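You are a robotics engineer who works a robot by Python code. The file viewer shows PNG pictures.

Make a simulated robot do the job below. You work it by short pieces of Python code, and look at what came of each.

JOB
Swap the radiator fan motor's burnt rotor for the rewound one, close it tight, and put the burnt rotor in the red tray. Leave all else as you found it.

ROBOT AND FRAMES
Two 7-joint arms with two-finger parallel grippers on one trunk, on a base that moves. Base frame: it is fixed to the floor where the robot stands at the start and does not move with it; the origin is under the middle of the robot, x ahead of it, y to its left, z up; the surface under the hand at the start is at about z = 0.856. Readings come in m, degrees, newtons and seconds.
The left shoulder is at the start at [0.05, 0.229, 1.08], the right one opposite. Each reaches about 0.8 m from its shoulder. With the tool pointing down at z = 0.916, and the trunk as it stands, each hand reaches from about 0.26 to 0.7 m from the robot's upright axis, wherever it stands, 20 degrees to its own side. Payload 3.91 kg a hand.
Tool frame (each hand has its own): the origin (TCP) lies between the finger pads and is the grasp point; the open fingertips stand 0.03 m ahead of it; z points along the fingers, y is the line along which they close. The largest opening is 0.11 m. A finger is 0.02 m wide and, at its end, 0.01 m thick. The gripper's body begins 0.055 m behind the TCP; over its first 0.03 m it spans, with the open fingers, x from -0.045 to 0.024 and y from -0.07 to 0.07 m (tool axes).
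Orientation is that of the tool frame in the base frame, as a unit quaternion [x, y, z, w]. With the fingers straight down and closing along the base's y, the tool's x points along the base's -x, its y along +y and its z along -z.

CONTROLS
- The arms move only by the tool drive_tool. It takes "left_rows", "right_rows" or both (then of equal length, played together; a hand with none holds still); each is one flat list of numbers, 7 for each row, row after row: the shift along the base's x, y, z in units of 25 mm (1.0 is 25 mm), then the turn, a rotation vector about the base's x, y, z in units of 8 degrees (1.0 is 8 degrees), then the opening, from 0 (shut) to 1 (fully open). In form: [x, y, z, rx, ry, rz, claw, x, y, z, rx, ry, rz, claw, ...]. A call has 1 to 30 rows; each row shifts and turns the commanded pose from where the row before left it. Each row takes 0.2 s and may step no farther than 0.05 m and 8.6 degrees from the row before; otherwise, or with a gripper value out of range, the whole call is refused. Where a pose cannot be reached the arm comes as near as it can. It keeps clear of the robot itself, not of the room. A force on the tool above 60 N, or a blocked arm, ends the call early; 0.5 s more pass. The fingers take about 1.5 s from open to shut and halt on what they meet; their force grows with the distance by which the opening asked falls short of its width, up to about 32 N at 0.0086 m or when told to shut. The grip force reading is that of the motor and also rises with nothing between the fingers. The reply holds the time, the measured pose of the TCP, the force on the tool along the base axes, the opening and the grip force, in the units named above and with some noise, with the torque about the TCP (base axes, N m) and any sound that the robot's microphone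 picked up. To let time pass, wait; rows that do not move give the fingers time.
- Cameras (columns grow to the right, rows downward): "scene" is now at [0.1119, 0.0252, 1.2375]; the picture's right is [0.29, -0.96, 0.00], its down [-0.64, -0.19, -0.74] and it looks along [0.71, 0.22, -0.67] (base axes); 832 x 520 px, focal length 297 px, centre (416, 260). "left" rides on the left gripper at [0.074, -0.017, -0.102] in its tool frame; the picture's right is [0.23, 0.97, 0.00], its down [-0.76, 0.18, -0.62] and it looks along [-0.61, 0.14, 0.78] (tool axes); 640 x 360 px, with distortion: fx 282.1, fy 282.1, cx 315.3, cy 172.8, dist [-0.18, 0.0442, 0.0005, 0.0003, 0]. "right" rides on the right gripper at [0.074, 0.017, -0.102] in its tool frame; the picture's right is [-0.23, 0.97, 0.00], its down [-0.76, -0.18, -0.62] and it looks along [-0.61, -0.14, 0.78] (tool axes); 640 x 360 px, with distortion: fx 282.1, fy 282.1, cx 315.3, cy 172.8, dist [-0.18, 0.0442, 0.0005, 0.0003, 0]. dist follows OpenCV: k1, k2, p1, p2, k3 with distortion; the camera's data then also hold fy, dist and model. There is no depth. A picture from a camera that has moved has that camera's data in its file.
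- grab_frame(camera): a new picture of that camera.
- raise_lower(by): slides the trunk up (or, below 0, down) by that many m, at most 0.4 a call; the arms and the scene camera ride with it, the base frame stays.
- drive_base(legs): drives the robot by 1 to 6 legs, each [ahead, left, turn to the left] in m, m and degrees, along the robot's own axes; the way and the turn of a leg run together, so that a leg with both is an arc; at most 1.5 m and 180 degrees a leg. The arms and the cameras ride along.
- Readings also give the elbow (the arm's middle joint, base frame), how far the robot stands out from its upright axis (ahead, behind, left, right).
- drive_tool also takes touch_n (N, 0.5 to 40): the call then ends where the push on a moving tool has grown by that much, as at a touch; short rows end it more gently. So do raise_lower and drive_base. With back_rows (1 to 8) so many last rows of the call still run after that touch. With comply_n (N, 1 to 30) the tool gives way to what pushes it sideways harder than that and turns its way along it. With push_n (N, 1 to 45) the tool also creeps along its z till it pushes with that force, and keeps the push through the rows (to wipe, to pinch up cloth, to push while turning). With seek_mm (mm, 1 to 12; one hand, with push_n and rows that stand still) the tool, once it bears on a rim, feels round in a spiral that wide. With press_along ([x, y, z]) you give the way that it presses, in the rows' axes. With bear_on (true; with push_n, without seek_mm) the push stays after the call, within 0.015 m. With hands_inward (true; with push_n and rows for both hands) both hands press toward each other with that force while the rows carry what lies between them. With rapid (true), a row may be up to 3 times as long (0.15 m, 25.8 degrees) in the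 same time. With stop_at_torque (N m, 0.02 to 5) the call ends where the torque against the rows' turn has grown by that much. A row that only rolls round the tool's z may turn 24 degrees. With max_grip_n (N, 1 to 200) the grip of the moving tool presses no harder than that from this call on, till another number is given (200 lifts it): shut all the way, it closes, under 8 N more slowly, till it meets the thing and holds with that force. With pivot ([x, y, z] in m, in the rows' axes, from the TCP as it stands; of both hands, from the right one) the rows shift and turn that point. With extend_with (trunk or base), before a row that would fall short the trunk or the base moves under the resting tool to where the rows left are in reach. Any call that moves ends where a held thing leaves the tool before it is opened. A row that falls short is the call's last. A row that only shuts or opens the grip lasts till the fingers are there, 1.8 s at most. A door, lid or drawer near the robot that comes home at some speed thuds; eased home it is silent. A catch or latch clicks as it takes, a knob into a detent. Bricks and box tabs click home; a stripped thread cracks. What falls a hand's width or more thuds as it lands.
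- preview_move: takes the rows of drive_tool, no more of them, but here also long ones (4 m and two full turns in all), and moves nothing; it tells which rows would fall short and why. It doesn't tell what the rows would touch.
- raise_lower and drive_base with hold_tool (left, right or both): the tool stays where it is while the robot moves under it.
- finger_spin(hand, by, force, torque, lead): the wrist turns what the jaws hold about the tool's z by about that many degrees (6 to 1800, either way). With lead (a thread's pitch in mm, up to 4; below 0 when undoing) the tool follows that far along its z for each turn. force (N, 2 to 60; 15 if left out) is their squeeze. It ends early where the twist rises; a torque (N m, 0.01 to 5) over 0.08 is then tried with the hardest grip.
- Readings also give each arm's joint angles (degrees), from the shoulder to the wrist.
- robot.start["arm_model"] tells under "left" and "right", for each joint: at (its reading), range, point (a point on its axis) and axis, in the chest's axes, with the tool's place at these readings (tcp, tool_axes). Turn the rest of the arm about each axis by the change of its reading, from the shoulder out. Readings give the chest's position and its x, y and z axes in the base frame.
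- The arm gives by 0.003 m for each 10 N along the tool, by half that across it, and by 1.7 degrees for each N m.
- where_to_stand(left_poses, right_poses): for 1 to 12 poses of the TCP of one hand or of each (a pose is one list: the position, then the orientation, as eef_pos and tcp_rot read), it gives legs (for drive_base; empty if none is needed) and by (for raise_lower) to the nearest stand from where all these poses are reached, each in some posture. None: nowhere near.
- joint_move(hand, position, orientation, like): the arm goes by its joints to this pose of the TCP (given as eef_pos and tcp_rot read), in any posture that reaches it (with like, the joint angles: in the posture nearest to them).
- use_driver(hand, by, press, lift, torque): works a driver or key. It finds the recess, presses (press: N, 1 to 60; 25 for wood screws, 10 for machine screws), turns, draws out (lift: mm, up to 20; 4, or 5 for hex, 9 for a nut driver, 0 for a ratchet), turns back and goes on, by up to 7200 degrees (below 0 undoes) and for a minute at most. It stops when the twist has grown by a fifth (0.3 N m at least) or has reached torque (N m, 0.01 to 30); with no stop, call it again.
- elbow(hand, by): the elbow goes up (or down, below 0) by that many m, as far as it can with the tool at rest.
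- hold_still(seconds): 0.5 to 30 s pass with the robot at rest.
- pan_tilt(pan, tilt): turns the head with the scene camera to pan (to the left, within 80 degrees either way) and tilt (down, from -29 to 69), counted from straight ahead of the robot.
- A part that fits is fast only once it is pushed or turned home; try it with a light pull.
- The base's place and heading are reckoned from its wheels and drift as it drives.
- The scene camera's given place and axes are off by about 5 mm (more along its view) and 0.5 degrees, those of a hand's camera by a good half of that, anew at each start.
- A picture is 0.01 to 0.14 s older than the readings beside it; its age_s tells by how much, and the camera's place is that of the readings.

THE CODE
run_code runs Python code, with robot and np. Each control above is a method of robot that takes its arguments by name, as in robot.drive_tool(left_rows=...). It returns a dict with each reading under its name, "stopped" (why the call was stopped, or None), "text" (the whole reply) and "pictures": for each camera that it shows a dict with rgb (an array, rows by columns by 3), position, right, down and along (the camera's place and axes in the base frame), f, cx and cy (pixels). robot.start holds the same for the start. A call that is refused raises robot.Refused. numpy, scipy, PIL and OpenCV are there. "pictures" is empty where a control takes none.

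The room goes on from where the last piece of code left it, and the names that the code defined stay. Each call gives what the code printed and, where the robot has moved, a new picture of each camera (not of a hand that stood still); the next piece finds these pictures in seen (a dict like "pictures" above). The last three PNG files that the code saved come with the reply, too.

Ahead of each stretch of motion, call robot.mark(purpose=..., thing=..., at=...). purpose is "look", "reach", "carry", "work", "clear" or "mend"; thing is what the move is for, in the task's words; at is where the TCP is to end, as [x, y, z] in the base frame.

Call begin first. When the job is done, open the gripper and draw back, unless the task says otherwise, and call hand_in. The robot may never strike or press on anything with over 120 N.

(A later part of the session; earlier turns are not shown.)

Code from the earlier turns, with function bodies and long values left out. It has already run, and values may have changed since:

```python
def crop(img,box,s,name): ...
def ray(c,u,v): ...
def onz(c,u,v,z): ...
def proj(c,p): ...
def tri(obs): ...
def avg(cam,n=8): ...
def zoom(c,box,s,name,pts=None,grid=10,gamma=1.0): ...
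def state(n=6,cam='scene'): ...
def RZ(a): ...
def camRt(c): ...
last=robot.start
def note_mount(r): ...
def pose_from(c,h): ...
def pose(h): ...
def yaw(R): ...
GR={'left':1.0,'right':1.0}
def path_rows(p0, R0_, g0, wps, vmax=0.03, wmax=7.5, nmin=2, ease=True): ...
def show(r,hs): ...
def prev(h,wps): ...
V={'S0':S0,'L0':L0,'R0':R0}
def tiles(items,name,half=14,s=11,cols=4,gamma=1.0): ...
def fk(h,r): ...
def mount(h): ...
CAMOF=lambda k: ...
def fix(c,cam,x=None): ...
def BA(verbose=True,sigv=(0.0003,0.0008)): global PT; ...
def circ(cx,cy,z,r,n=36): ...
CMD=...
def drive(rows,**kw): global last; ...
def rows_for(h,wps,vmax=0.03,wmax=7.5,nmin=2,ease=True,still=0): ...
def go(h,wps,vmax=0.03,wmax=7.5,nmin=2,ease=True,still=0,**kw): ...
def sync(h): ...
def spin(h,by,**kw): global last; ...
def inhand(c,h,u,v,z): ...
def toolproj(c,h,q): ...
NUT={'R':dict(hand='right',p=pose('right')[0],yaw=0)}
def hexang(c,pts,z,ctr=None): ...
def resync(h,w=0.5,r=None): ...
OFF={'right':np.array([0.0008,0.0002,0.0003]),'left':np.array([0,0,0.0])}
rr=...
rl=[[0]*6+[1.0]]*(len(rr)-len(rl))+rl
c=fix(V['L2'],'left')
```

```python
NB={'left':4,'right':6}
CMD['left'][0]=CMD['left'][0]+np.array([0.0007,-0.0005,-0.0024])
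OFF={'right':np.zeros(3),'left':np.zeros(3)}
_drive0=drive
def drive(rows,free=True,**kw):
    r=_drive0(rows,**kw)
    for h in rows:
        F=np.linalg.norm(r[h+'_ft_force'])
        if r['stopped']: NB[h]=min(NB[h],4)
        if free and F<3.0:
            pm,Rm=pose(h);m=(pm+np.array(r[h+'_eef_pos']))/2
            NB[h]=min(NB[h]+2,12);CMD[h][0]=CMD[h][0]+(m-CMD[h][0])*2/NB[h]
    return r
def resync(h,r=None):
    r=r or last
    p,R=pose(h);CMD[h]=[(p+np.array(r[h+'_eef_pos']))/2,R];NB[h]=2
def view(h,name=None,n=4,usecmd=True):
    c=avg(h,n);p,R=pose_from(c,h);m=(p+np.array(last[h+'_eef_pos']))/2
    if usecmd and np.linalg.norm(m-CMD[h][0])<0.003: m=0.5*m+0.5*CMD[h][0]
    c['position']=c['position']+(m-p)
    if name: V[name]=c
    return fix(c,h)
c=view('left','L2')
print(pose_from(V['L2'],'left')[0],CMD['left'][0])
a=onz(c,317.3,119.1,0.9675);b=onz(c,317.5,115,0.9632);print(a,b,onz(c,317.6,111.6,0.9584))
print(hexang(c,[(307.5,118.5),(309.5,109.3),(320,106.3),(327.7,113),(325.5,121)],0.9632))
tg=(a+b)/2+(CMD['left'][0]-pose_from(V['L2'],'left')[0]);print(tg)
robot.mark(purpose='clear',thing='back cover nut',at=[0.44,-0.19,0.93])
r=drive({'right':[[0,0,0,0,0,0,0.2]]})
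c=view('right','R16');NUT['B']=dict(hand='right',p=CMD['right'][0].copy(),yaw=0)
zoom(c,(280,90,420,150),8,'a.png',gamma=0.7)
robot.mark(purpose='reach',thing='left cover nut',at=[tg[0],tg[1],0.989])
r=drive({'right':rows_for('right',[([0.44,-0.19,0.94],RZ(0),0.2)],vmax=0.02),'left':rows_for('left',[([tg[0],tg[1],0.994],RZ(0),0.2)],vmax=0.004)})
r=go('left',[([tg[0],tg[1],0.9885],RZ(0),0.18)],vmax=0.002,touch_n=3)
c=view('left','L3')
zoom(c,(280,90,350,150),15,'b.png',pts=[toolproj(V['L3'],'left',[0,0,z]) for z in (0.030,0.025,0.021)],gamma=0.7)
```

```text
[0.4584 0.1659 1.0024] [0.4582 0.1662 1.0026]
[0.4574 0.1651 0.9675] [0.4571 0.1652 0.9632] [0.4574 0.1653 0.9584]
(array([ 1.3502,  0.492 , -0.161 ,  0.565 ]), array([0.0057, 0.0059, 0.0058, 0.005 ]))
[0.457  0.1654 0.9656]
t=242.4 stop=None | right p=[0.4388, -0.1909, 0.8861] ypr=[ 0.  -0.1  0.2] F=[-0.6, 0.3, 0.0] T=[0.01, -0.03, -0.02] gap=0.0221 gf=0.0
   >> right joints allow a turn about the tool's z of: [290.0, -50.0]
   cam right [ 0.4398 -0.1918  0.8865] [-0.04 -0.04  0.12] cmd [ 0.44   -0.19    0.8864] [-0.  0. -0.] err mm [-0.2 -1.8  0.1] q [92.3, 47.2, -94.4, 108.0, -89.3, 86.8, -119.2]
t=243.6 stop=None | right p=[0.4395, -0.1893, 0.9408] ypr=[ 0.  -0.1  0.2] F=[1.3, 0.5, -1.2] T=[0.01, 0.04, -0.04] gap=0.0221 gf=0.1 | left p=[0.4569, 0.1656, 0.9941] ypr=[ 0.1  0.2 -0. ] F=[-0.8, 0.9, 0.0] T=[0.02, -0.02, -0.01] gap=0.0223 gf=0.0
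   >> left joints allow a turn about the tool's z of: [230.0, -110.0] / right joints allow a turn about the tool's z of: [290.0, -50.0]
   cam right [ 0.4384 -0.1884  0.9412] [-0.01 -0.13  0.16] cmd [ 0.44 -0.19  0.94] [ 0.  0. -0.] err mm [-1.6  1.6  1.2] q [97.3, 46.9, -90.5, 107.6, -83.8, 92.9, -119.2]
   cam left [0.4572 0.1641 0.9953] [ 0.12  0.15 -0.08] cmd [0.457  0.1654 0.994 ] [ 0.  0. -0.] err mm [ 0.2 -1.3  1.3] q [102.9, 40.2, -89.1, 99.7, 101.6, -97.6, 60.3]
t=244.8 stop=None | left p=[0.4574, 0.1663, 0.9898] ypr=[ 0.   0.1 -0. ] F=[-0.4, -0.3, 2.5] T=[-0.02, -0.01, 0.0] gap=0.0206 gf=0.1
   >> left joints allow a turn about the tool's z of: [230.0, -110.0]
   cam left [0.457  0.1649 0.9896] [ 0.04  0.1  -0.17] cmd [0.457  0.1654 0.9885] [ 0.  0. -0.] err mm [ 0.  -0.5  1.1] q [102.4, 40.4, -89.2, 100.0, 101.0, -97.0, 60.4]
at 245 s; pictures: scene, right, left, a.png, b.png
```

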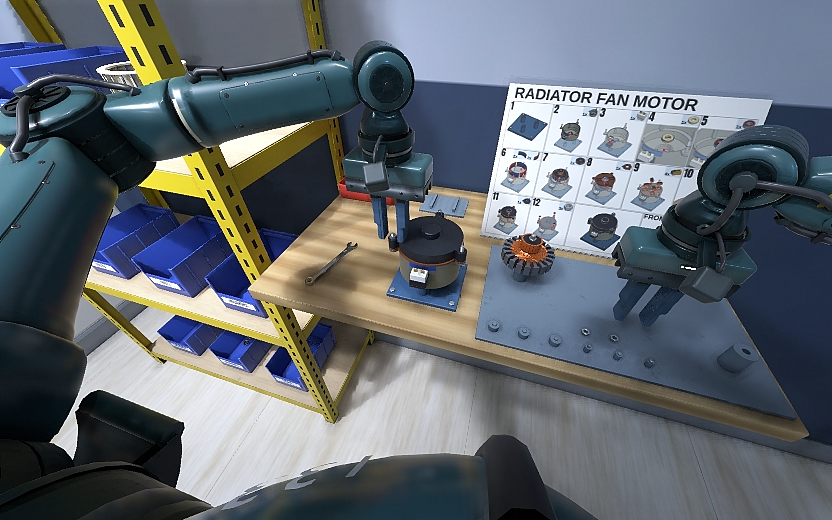

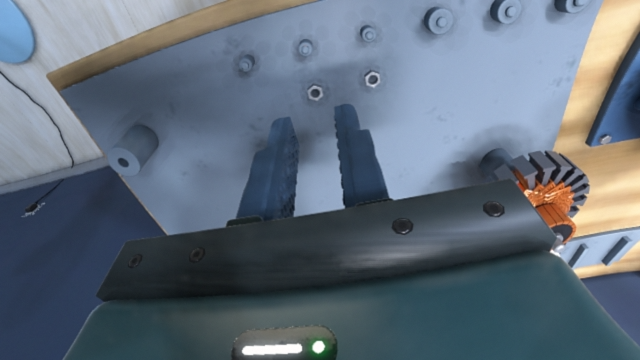

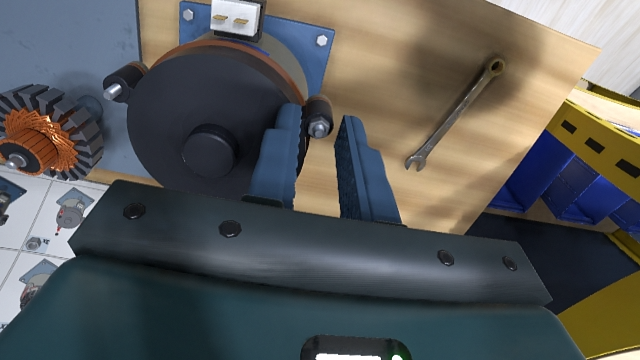

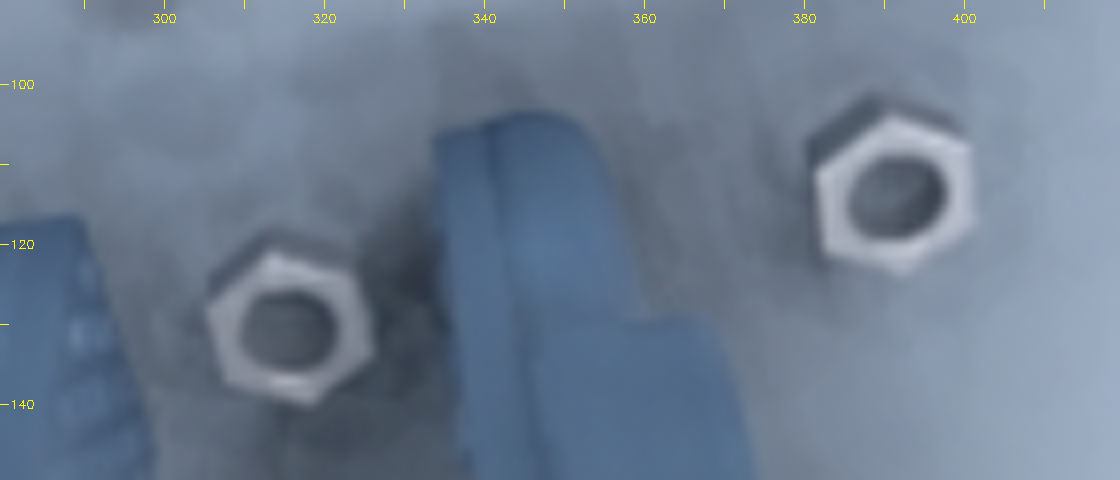

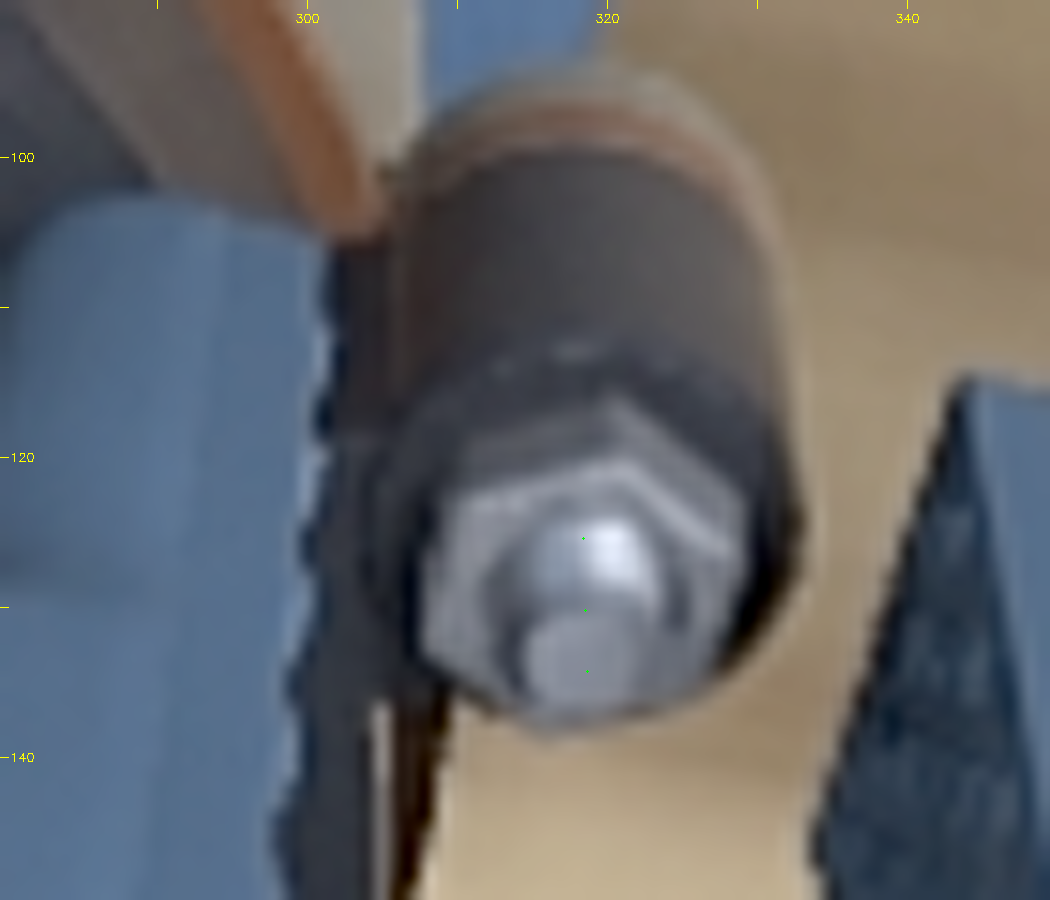

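```python
robot.mark(purpose='work',thing='left cover nut',at=[0.457,0.1654,0.998])
p=CMD['left'][0]
r=go('left',[([p[0],p[1],p[2]+0.0015],RZ(0),0.15)],nmin=1,ease=False)
r=spin('left',-1800,force=20,lead=-1.0,torque=0.4)
if not r['stopped']:
    r=spin('left',-1800,force=15,lead=-1.0)
resync('left')
c=view('left','L4')
zoom(c,(280,90,350,150),15,'b.png',pts=[toolproj(V['L4'],'left',[0,0,z]) for z in (0.030,0.025,0.021)],gamma=0.7)
```

```text
t=245.6 stop=None | left p=[0.456, 0.1647, 0.9899] ypr=[ 0.1  0.1 -0. ] F=[-0.3, 0.0, 0.3] T=[-0.01, -0.01, 0.02] gap=0.0166 gf=0.0
   >> left joints allow a turn about the tool's z of: [230.0, -110.0]
   cam left [0.4563 0.165  0.991 ] [ 0.07  0.11 -0.14] cmd [0.457  0.1654 0.9903] [ 0.  0. -0.] err mm [-0.8 -0.5  0.7] q [102.4, 40.4, -89.1, 100.0, 101.1, -97.1, 60.5]
t=310.1 stop=None | left p=[0.4576, 0.1662, 0.9924] ypr=[91.  -0.2 -0.5] F=[0.6, 0.1, 0.2] T=[-0.01, 0.02, 0.0] gap=0.0164 gf=0.0
   >> fingers rolled: -990.0 / strokes: 7
   cam [0.4558 0.167  0.9935] [90.98 -0.37 -0.27] [81.9, 36.0, -60.5, 100.0, 87.5, -115.0, 152.7]
t=347.7 stop=it has come off its thread and is still held | left p=[0.4561, 0.1656, 0.9987] ypr=[91.5  0.1 -0.2] F=[0.2, 0.2, 0.3] T=[0.01, -0.03, 0.01] gap=0.0091 gf=18.6
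   >> fingers rolled: -540.0 / strokes: 4 / stopped: it has come off its thread and is still held
   cam [0.4565 0.1671 1.0016] [91.57 -0.13 -0.11] [86.1, 37.0, -65.1, 99.4, 90.6, -112.6, 153.3]
at 348 s; pictures: scene, left, b.png
```

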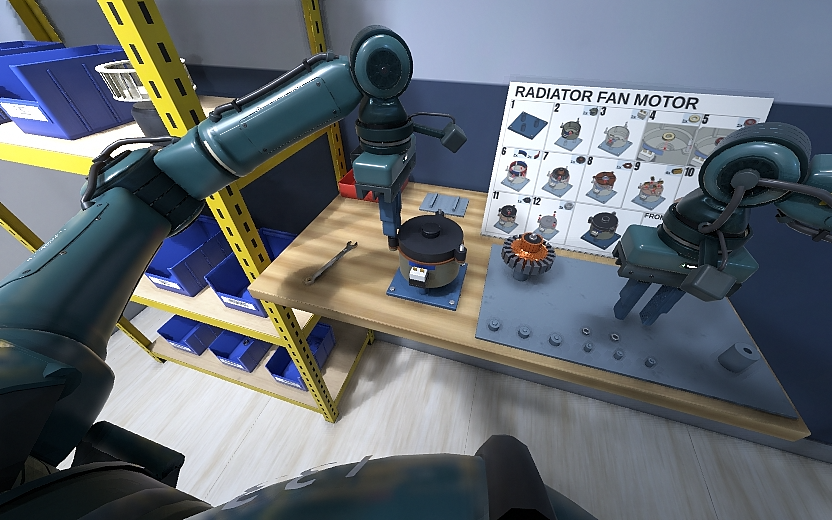

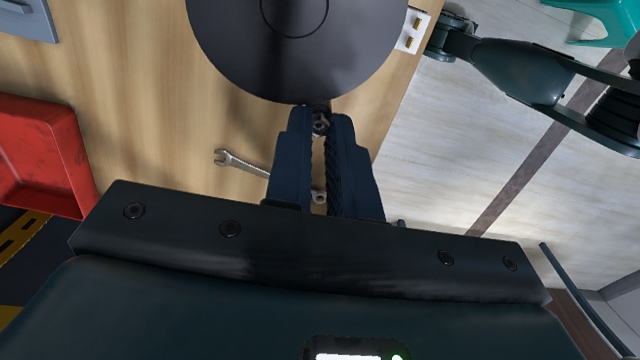

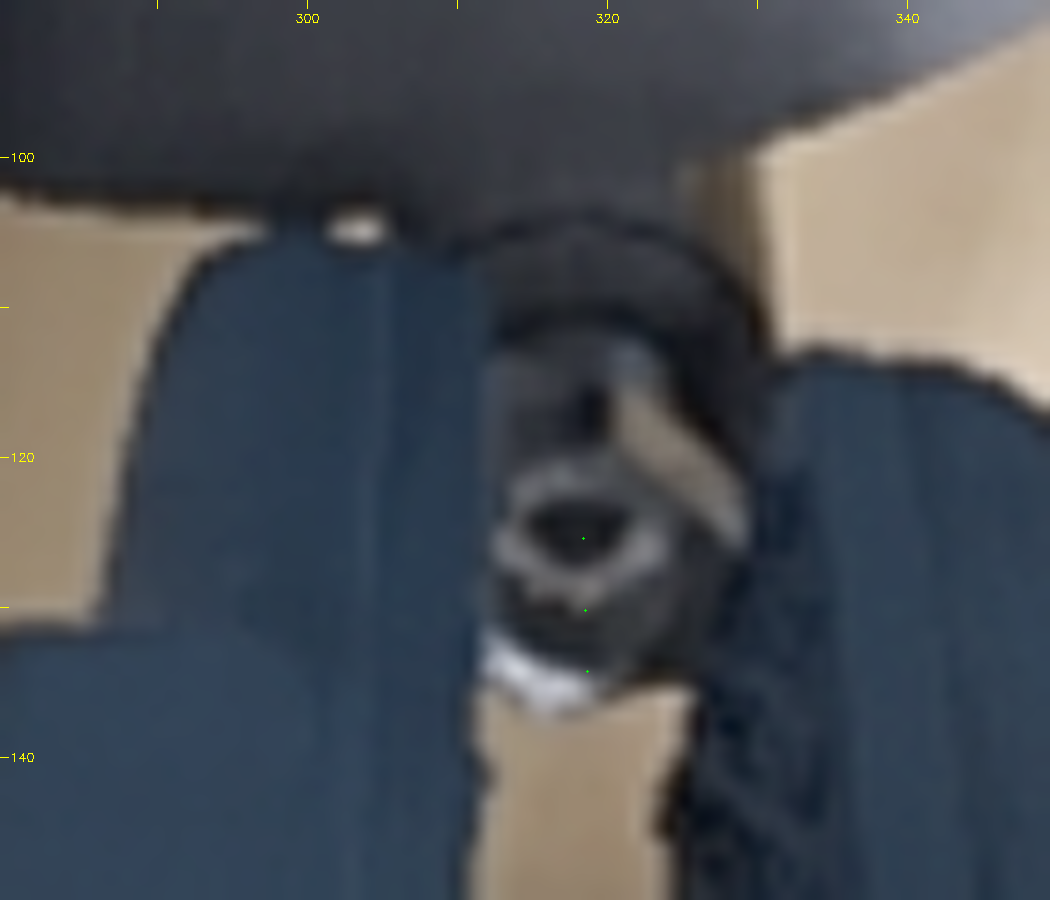

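```python
cs=fix(V['S0'],'scene');V['S2']=avg('scene',4)
print('post foot',onz(cs,335,421,0),'rear foot',onz(cs,373,340,0))
for n,(u,v) in dict(trayFR=(392,203),trayFL=(341,196),railFL=(418.5,208.5),railFR=(463.5,215.5),railBR=(469,198),railBL=(427.5,192),sp1=(309,279),sp2=(352,243),bFL=(475.5,337),bFR=(799,418),bBL=(492,243.5),bBR=(718,283),shL=(481,233),shR=(706,272),tFL=(248,293),tFR=(811,433),tBL=(339,192),wall=(450,186)).items(): print(n,onz(cs,u,v,0.854))
zoom(V['S0'],(120,0,420,300),4,'a.png',grid=10)
zoom(V['S0'],(320,150,430,215),10,'b.png',grid=10)
zoom(V['R12'],(460,140,620,260),7,'c.png',grid=10)
print(last['left_elbow'],last['left_joint angles'])
```

```text
post foot [0.4379 0.4544 0.    ] rear foot [0.8172 0.4575 0.    ]
trayFR [0.706  0.2659 0.854 ]
trayFL [0.7    0.4031 0.854 ]
railFL [0.701  0.1958 0.854 ]
railFR [0.7026 0.0865 0.854 ]
railBR [0.7853 0.0877 0.854 ]
railBL [0.7841 0.1964 0.854 ]
sp1 [0.4155 0.3177 0.854 ]
sp2 [0.5335 0.2897 0.854 ]
bFL [0.3821 0.0092 0.854 ]
bFR [ 0.3834 -0.3853  0.854 ]
bBL [0.6168 0.0111 0.854 ]
bBR [ 0.6209 -0.3872  0.854 ]
shL [0.6464 0.0379 0.854 ]
shR [ 0.6475 -0.3779  0.854 ]
tFL [0.3547 0.4006 0.854 ]
tFR [ 0.367  -0.3886  0.854 ]
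tBL [0.717  0.4179 0.854 ]
wall [0.8329 0.1471 0.854 ]
[0.3084, 0.4016, 1.0727] [86.1, 37.0, -65.1, 99.4, 90.6, -112.6, 153.3]
at 348 s; pictures: a.png, b.png, c.png
```

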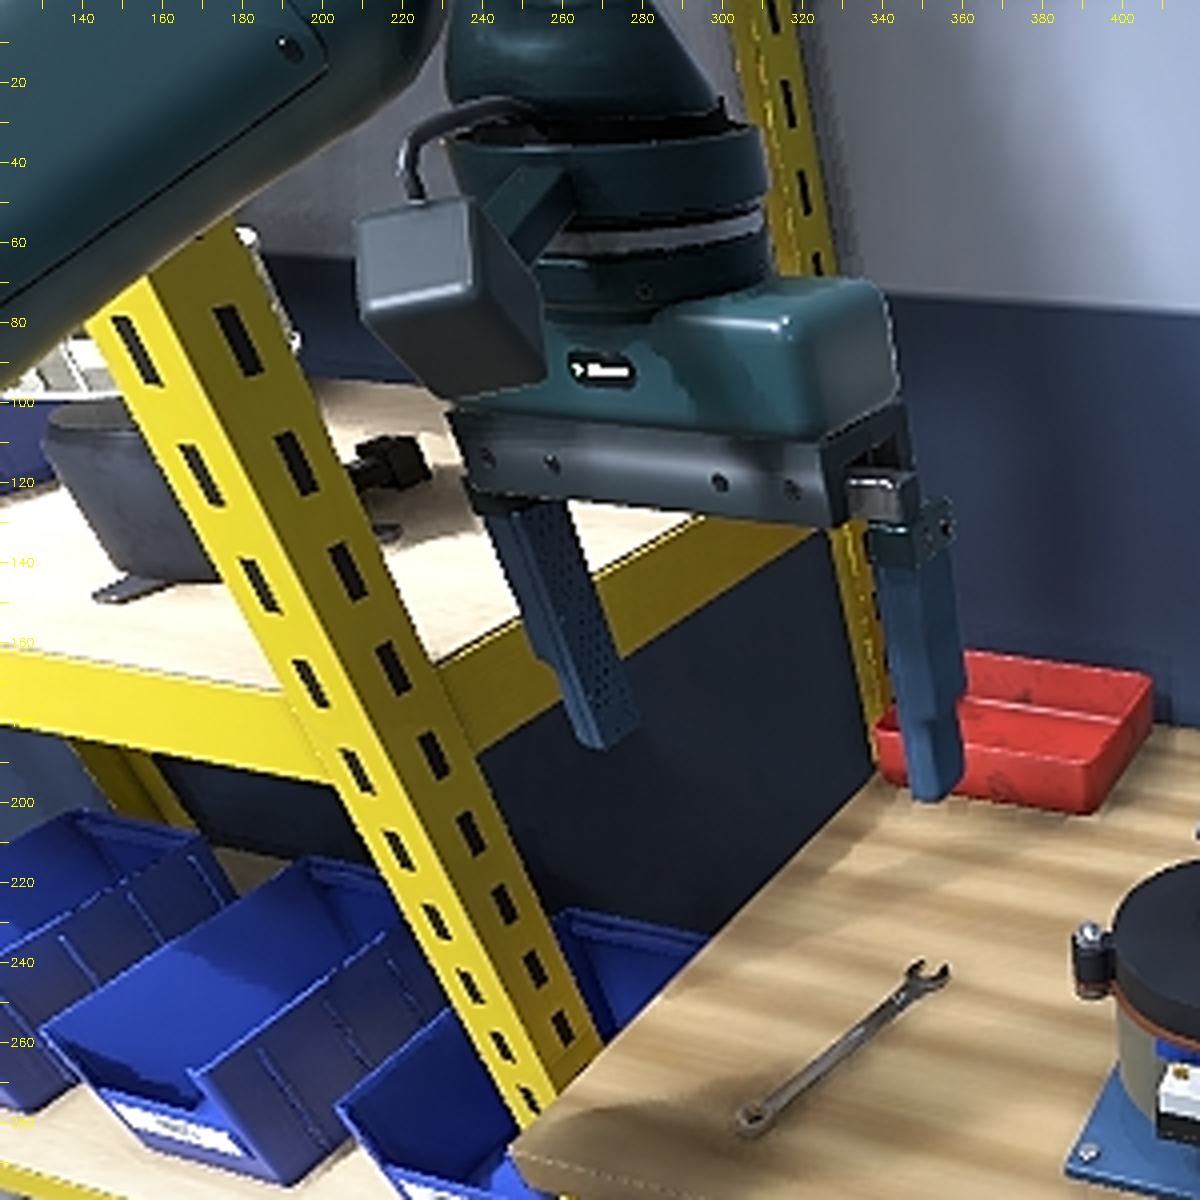

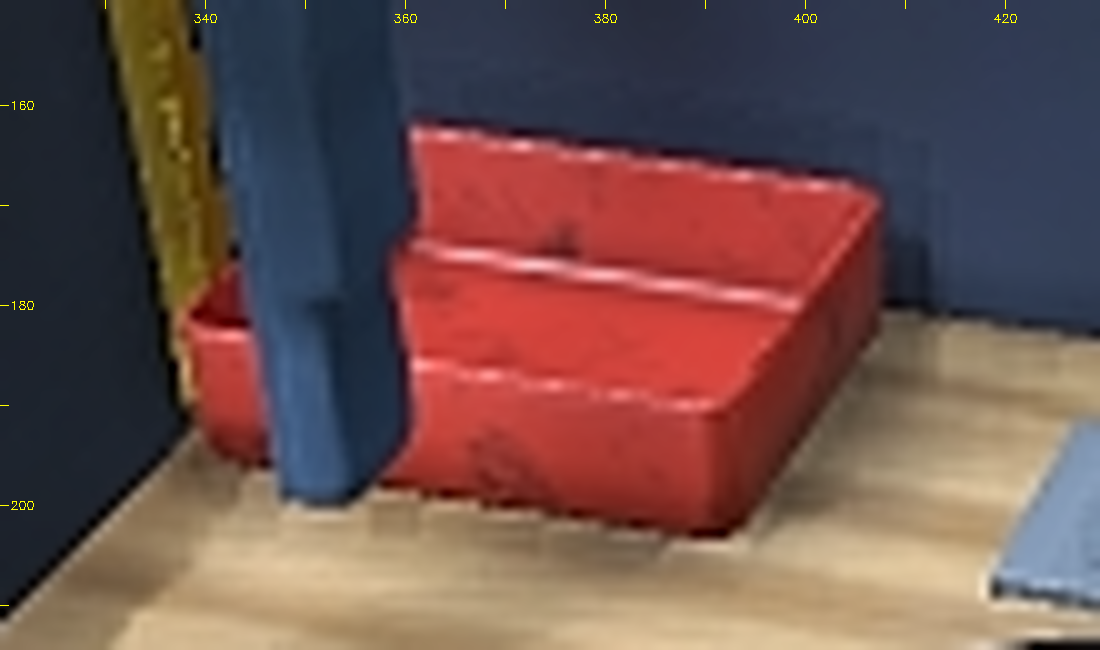

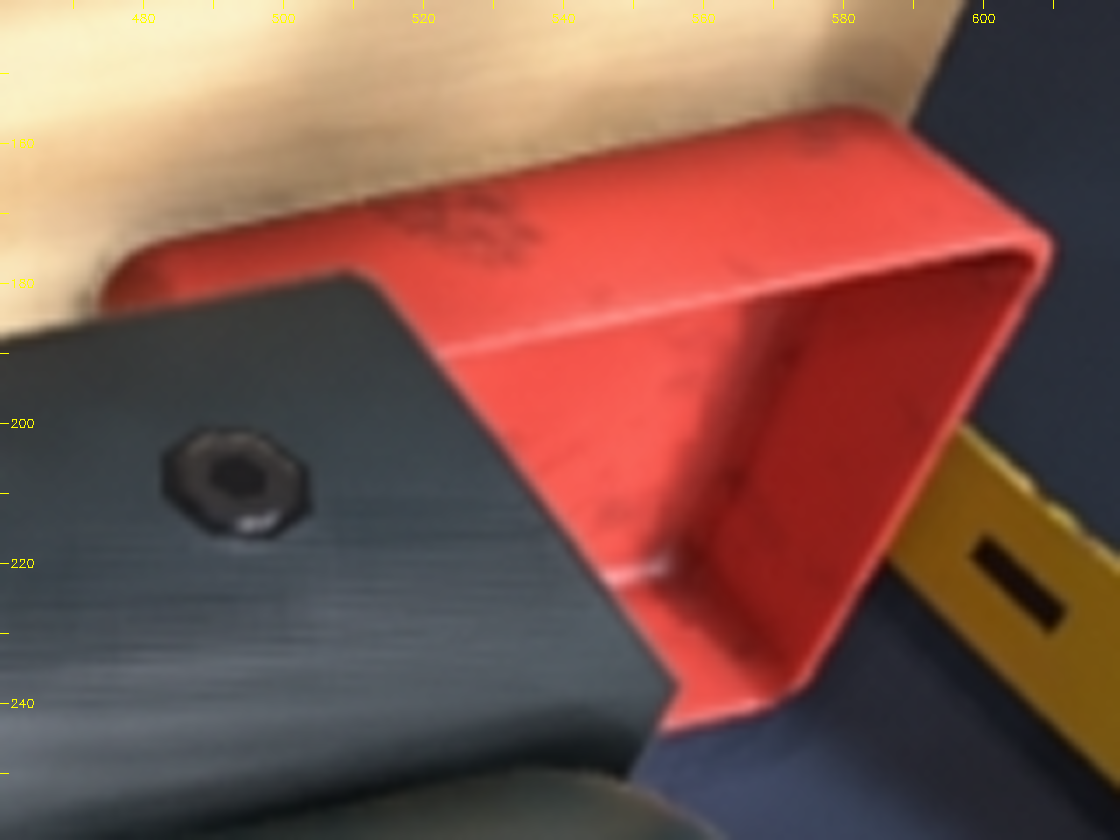

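```python
GR['left']=0
p=CMD['left'][0];print(p)
robot.mark(purpose='carry',thing='left cover nut',at=[0.425,0.26,0.886])
r=go('left',[([p[0],p[1],1.014],RZ(91.5),0),([0.45,0.19,1.02],RZ(75),0),([0.43,0.255,0.98],RZ(20),0),([0.425,0.26,0.93],RZ(0),0),([0.425,0.26,0.895],RZ(0),0)],vmax=0.025,wmax=8)
r=go('left',[([0.425,0.26,0.88],RZ(0),0)],vmax=0.0025,ease=False,touch_n=3)
c=view('left','L5')
zoom(c,(280,90,350,150),12,'b.png',pts=[toolproj(V['L5'],'left',[0,0,z]) for z in (0.030,0.025,0.021)],gamma=0.7)
```

```text
[0.4563 0.1664 1.0002]
t=351.2 stop=None | left p=[0.4253, 0.2608, 0.8927] ypr=[-0.   0.2  0.1] F=[-0.3, -0.8, -0.9] T=[-0.02, 0.02, 0.01] gap=0.0090 gf=31.9
   >> left joints allow a turn about the tool's z of: [220.0, -120.0]
   cam left [0.4238 0.2585 0.8948] [0.05 0.04 0.05] cmd [0.425 0.26  0.895] [-0.  0.  0.] err mm [-1.2 -1.5 -0.2] q [84.1, 58.9, -82.0, 111.4, 88.2, -94.1, 52.3]
t=352.6 stop=None | left p=[0.4256, 0.2584, 0.8814] ypr=[-0.   0.1  0.1] F=[-0.8, 1.0, 2.8] T=[0.0, -0.02, 0.02] gap=0.0090 gf=31.8
   >> left joints allow a turn about the tool's z of: [220.0, -120.0]
   cam left [0.426  0.2569 0.8834] [0.13 0.09 0.08] cmd [0.425 0.26  0.88 ] [ 0.  0. -0.] err mm [ 1.  -3.1  3.4] q [82.8, 58.7, -82.6, 111.3, 86.9, -92.8, 52.4]
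at 353 s; pictures: scene, left, b.png
```

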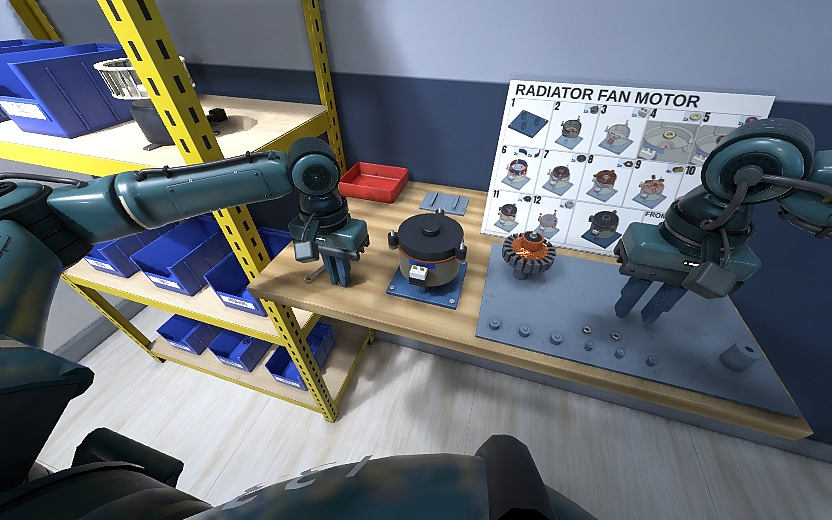

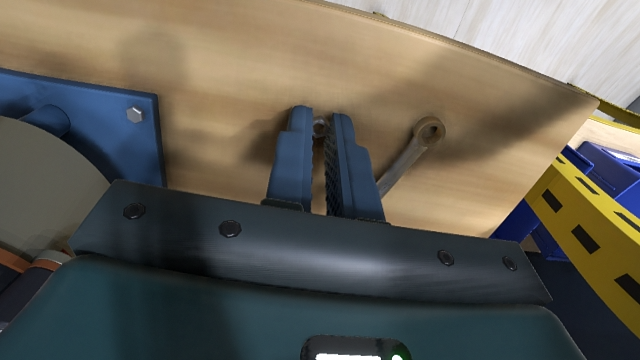

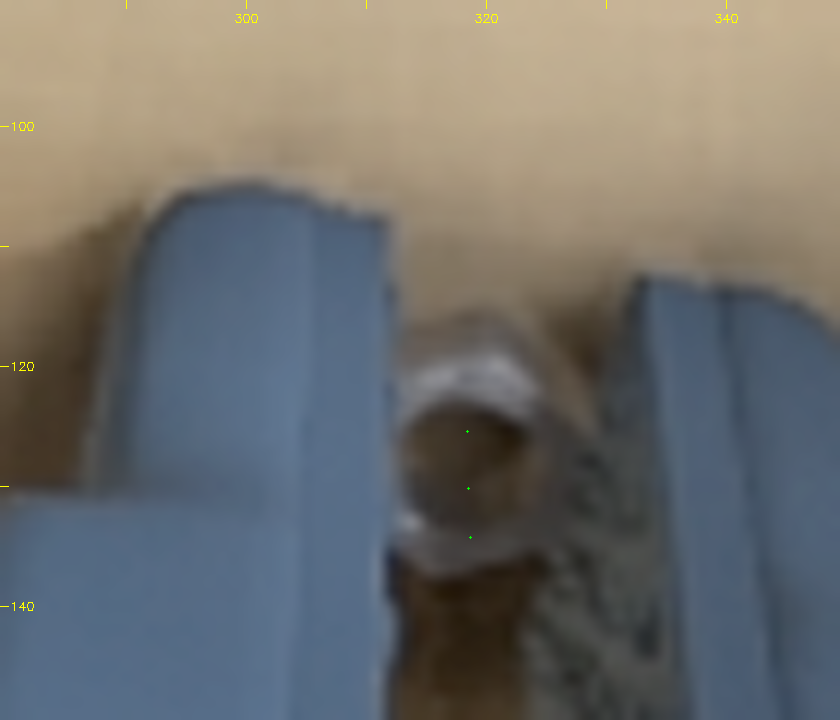

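```python
robot.mark(purpose='clear',thing='left cover nut',at=[0.425,0.26,0.93])
CMD['left'][0][2]=0.8808
r=drive({'left':[[0,0,0.02,0,0,0,0.2]]},free=False)
c=view('left','L6');NUT['L']=dict(hand='left',p=CMD['left'][0].copy(),yaw=0)
zoom(c,(280,90,350,150),10,'a.png',pts=[toolproj(V['L6'],'left',[0,0,z]) for z in (0.030,0.025,0.021)],gamma=0.7)
robot.mark(purpose='reach',thing='motor cover',at=[0.4818,0.1106,0.991])
r=go('left',[([0.425,0.26,0.92],RZ(0),0.2),([0.432,0.24,1.0],RZ(0),0.3),([0.47,0.14,1.025],RZ(0),0.42),([0.4818,0.1106,1.02],RZ(0),0.42),([0.4818,0.1106,1.004],RZ(0),0.42)],vmax=0.026)
c=view('left','L7')
zoom(c,(180,10,460,200),4.6,'b.png',pts=proj(c,np.vstack([circ(0.4818,0.1106,0.9687,0.0135),circ(0.4818,0.1106,0.9584,0.0515,72),[[0.457,0.0556,0.9675],[0.457,0.1656,0.9675]]])),gamma=0.7)
```

```text
t=353.2 stop=None | left p=[0.4256, 0.26, 0.8798] ypr=[0.1 0.  0.2] F=[0.3, 1.1, 0.7] T=[0.02, -0.01, 0.01] gap=0.0223 gf=0.1
   >> left joints allow a turn about the tool's z of: [220.0, -120.0]
   cam left [0.4259 0.2585 0.8816] [ 0.2  -0.09 -0.03] cmd [0.425  0.26   0.8813] [ 0.  0. -0.] err mm [ 0.9 -1.5  0.3] q [82.6, 58.7, -82.6, 111.3, 86.7, -92.6, 52.4]
t=356.1 stop=None | left p=[0.4816, 0.1095, 1.0031] ypr=[0.3 0.2 0.1] F=[-0.1, 0.6, -0.3] T=[0.02, 0.0, 0.02] gap=0.0463 gf=0.1
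   >> left joints allow a turn about the tool's z of: [230.0, -110.0]
   cam left [0.4829 0.1089 1.0053] [ 0.28  0.12 -0.15] cmd [0.4818 0.1106 1.004 ] [-0.  0. -0.] err mm [ 1.1 -1.7  1.3] q [99.4, 28.4, -82.4, 88.9, 98.4, -102.2, 62.3]
at 356 s; pictures: scene, left, a.png, b.png
```

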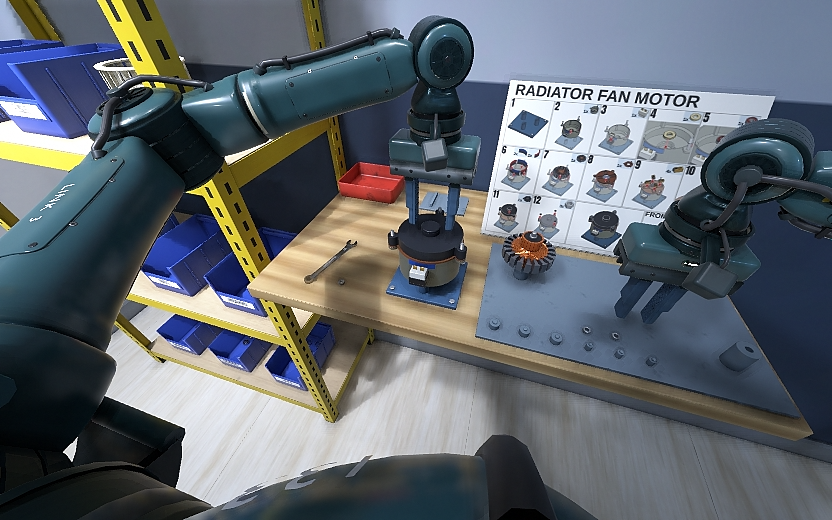

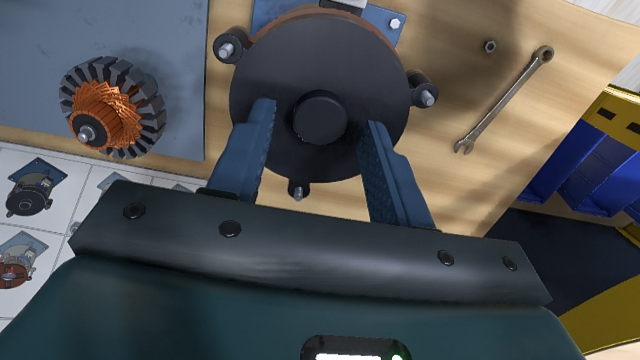

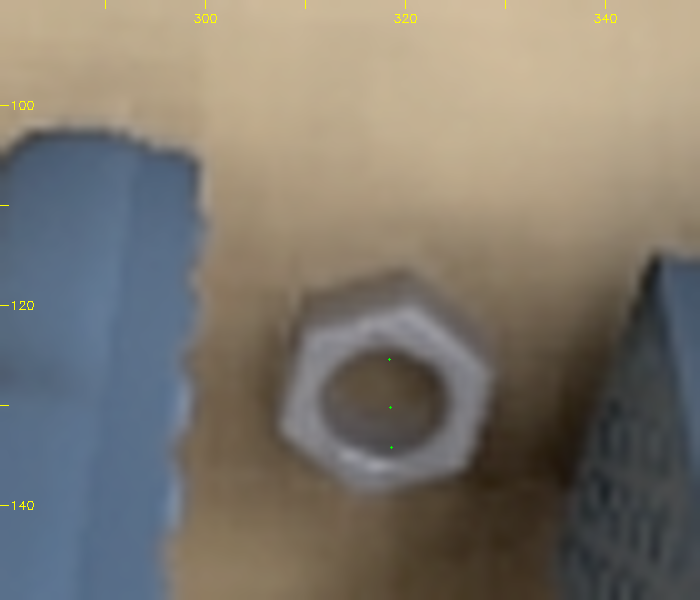

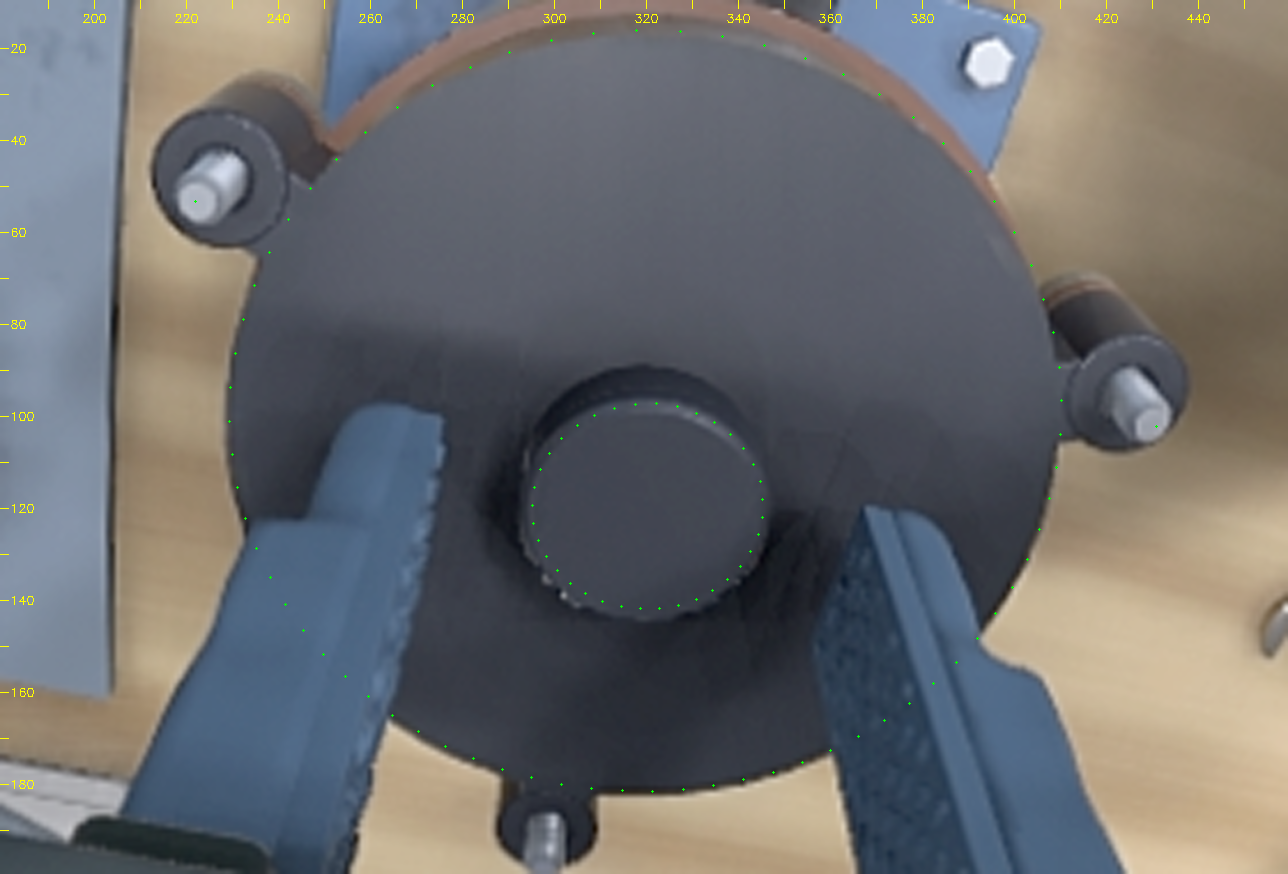

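```python
r=go('left',[([0.4820,0.1107,0.9907],RZ(0),0.36)],vmax=0.006)
r=drive({'left':[[0]*7,[0]*7]},free=False)
c=view('left','L8');COV0=[CMD['left'][0].copy(),CMD['left'][1]]
robot.mark(purpose='work',thing='motor cover',at=[0.482,0.1107,1.03])
p=CMD['left'][0].copy()
r=go('left',[(p+[0,0,0.008],None,0)],vmax=0.002,ease=False,touch_n=30,free=False)
c=view('left','L9')
zoom(c,(180,10,460,200),4.6,'b.png',gamma=0.7)
V['S3']=avg('scene',3);zoom(V['S3'],(375,195,485,315),8,'a.png')
```

```text
t=357.6 stop=None | left p=[0.4826, 0.1103, 0.9899] ypr=[0.3 0.2 0.1] F=[-0.8, -0.4, -0.6] T=[-0.04, -0.01, -0.03] gap=0.0400 gf=0.1
   >> left joints allow a turn about the tool's z of: [230.0, -110.0]
   cam left [0.4819 0.1088 0.9911] [ 0.33  0.2  -0.08] cmd [0.482  0.1107 0.9907] [ 0.  0. -0.] err mm [-0.1 -1.9  0.4] q [97.9, 28.7, -83.0, 89.8, 97.2, -101.0, 62.5]
t=358.3 stop=None | left p=[0.4826, 0.1106, 0.9899] ypr=[0.2 0.2 0.1] F=[-0.1, 0.2, -0.5] T=[0.0, -0.04, 0.0] gap=0.0294 gf=31.8
   >> left joints allow a turn about the tool's z of: [230.0, -110.0]
   cam left [0.482  0.1089 0.9911] [ 0.31  0.19 -0.08] cmd [0.4821 0.1104 0.9907] [ 0.  0. -0.] err mm [-0.1 -1.5  0.5] q [97.9, 28.8, -82.9, 89.8, 97.2, -101.0, 62.4]
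t=359.8 stop=None | left p=[0.4825, 0.1111, 0.9976] ypr=[0.3 0.3 0.1] F=[0.1, -0.4, -1.8] T=[0.04, 0.0, -0.02] gap=0.0294 gf=32.3
   >> left joints allow a turn about the tool's z of: [230.0, -110.0]
   cam left [0.4833 0.1103 1.0005] [ 0.22  0.26 -0.05] cmd [0.4821 0.1104 0.9987] [ 0.  0. -0.] err mm [ 1.2 -0.1  1.8] q [98.6, 28.8, -82.8, 89.5, 97.8, -101.5, 62.2]
at 360 s; pictures: scene, left, b.png, a.png
```

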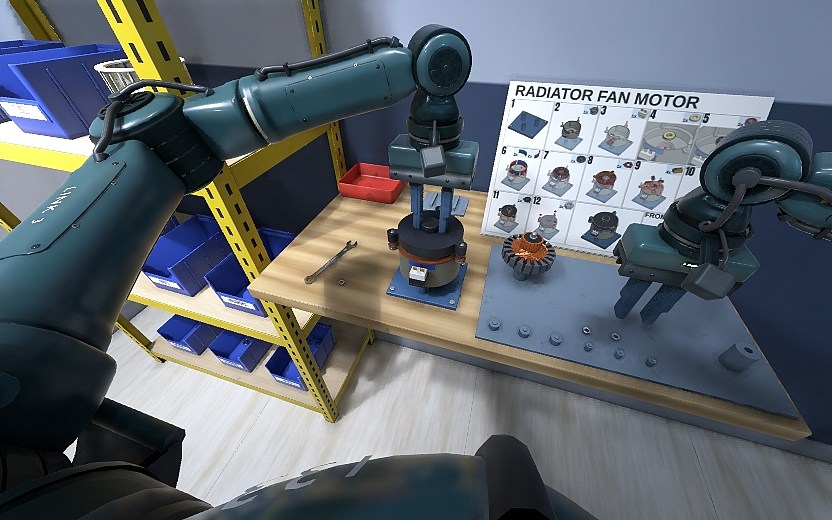

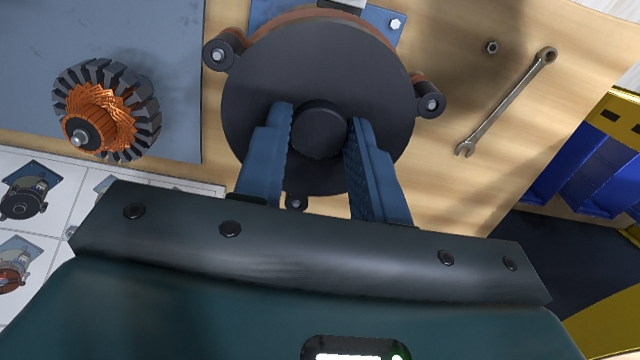

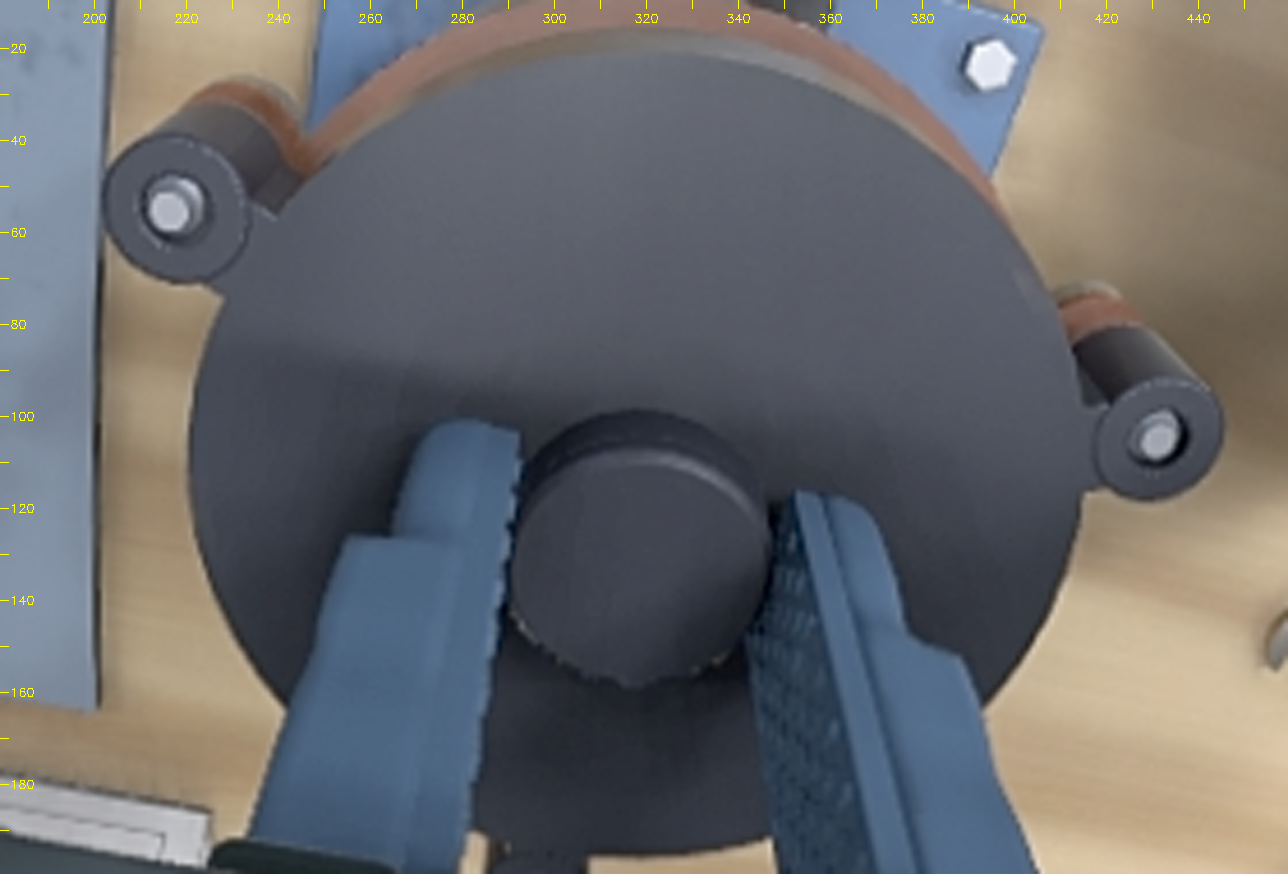

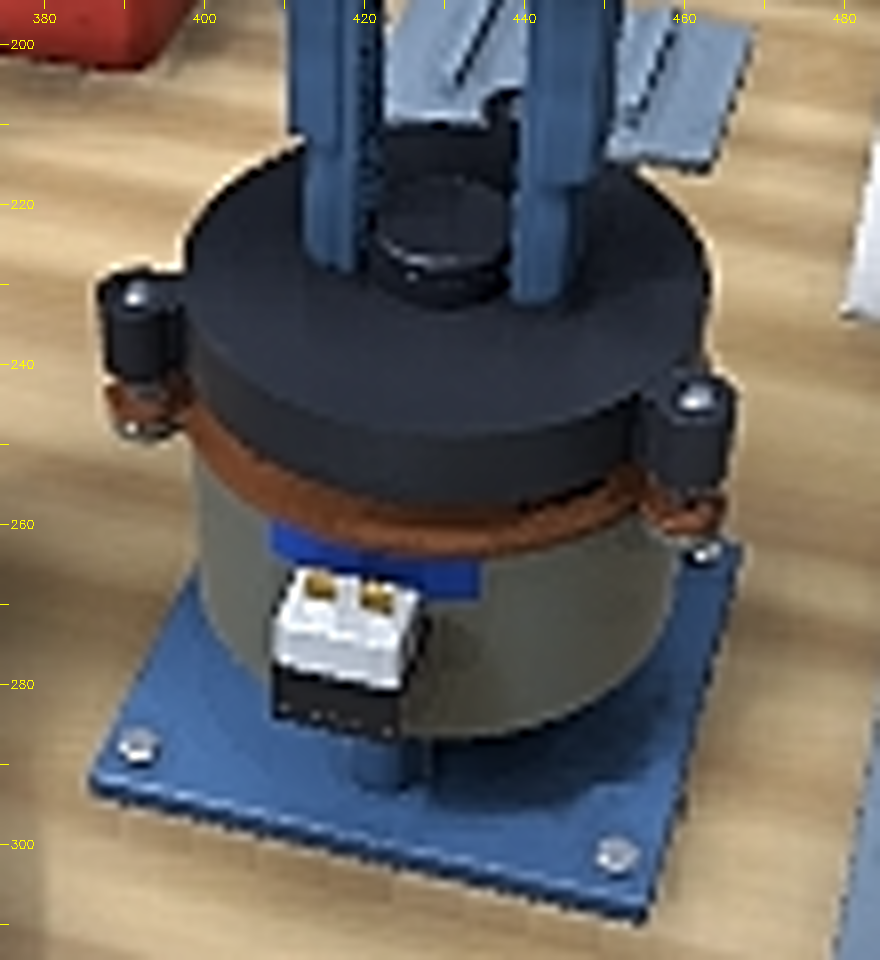

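```python
robot.mark(purpose='carry',thing='motor cover',at=[0.612,0.215,0.905])
r=go('left',[(p+[0,0,0.036],None,0)],vmax=0.006,ease=False,touch_n=12,free=False)
c=view('left','L10')
V['S4']=avg('scene',4);zoom(V['S4'],(375,185,485,305),8,'a.png')
zoom(c,(180,10,460,200),4.6,'b.png',gamma=0.7)
```

```text
t=361.3 stop=None | left p=[0.4835, 0.1115, 1.024] ypr=[0.3 0.2 0.1] F=[-0.1, 0.1, -1.7] T=[-0.02, -0.01, 0.0] gap=0.0294 gf=31.1
   >> left joints allow a turn about the tool's z of: [230.0, -110.0]
   cam left [0.4833 0.1114 1.0267] [ 0.36  0.19 -0.03] cmd [0.4821 0.1104 1.0267] [ 0.  0. -0.] err mm [1.3 1.  0.1] q [100.9, 27.9, -81.4, 87.5, 99.5, -104.1, 61.8]
at 361 s; pictures: scene, left, a.png, b.png
```

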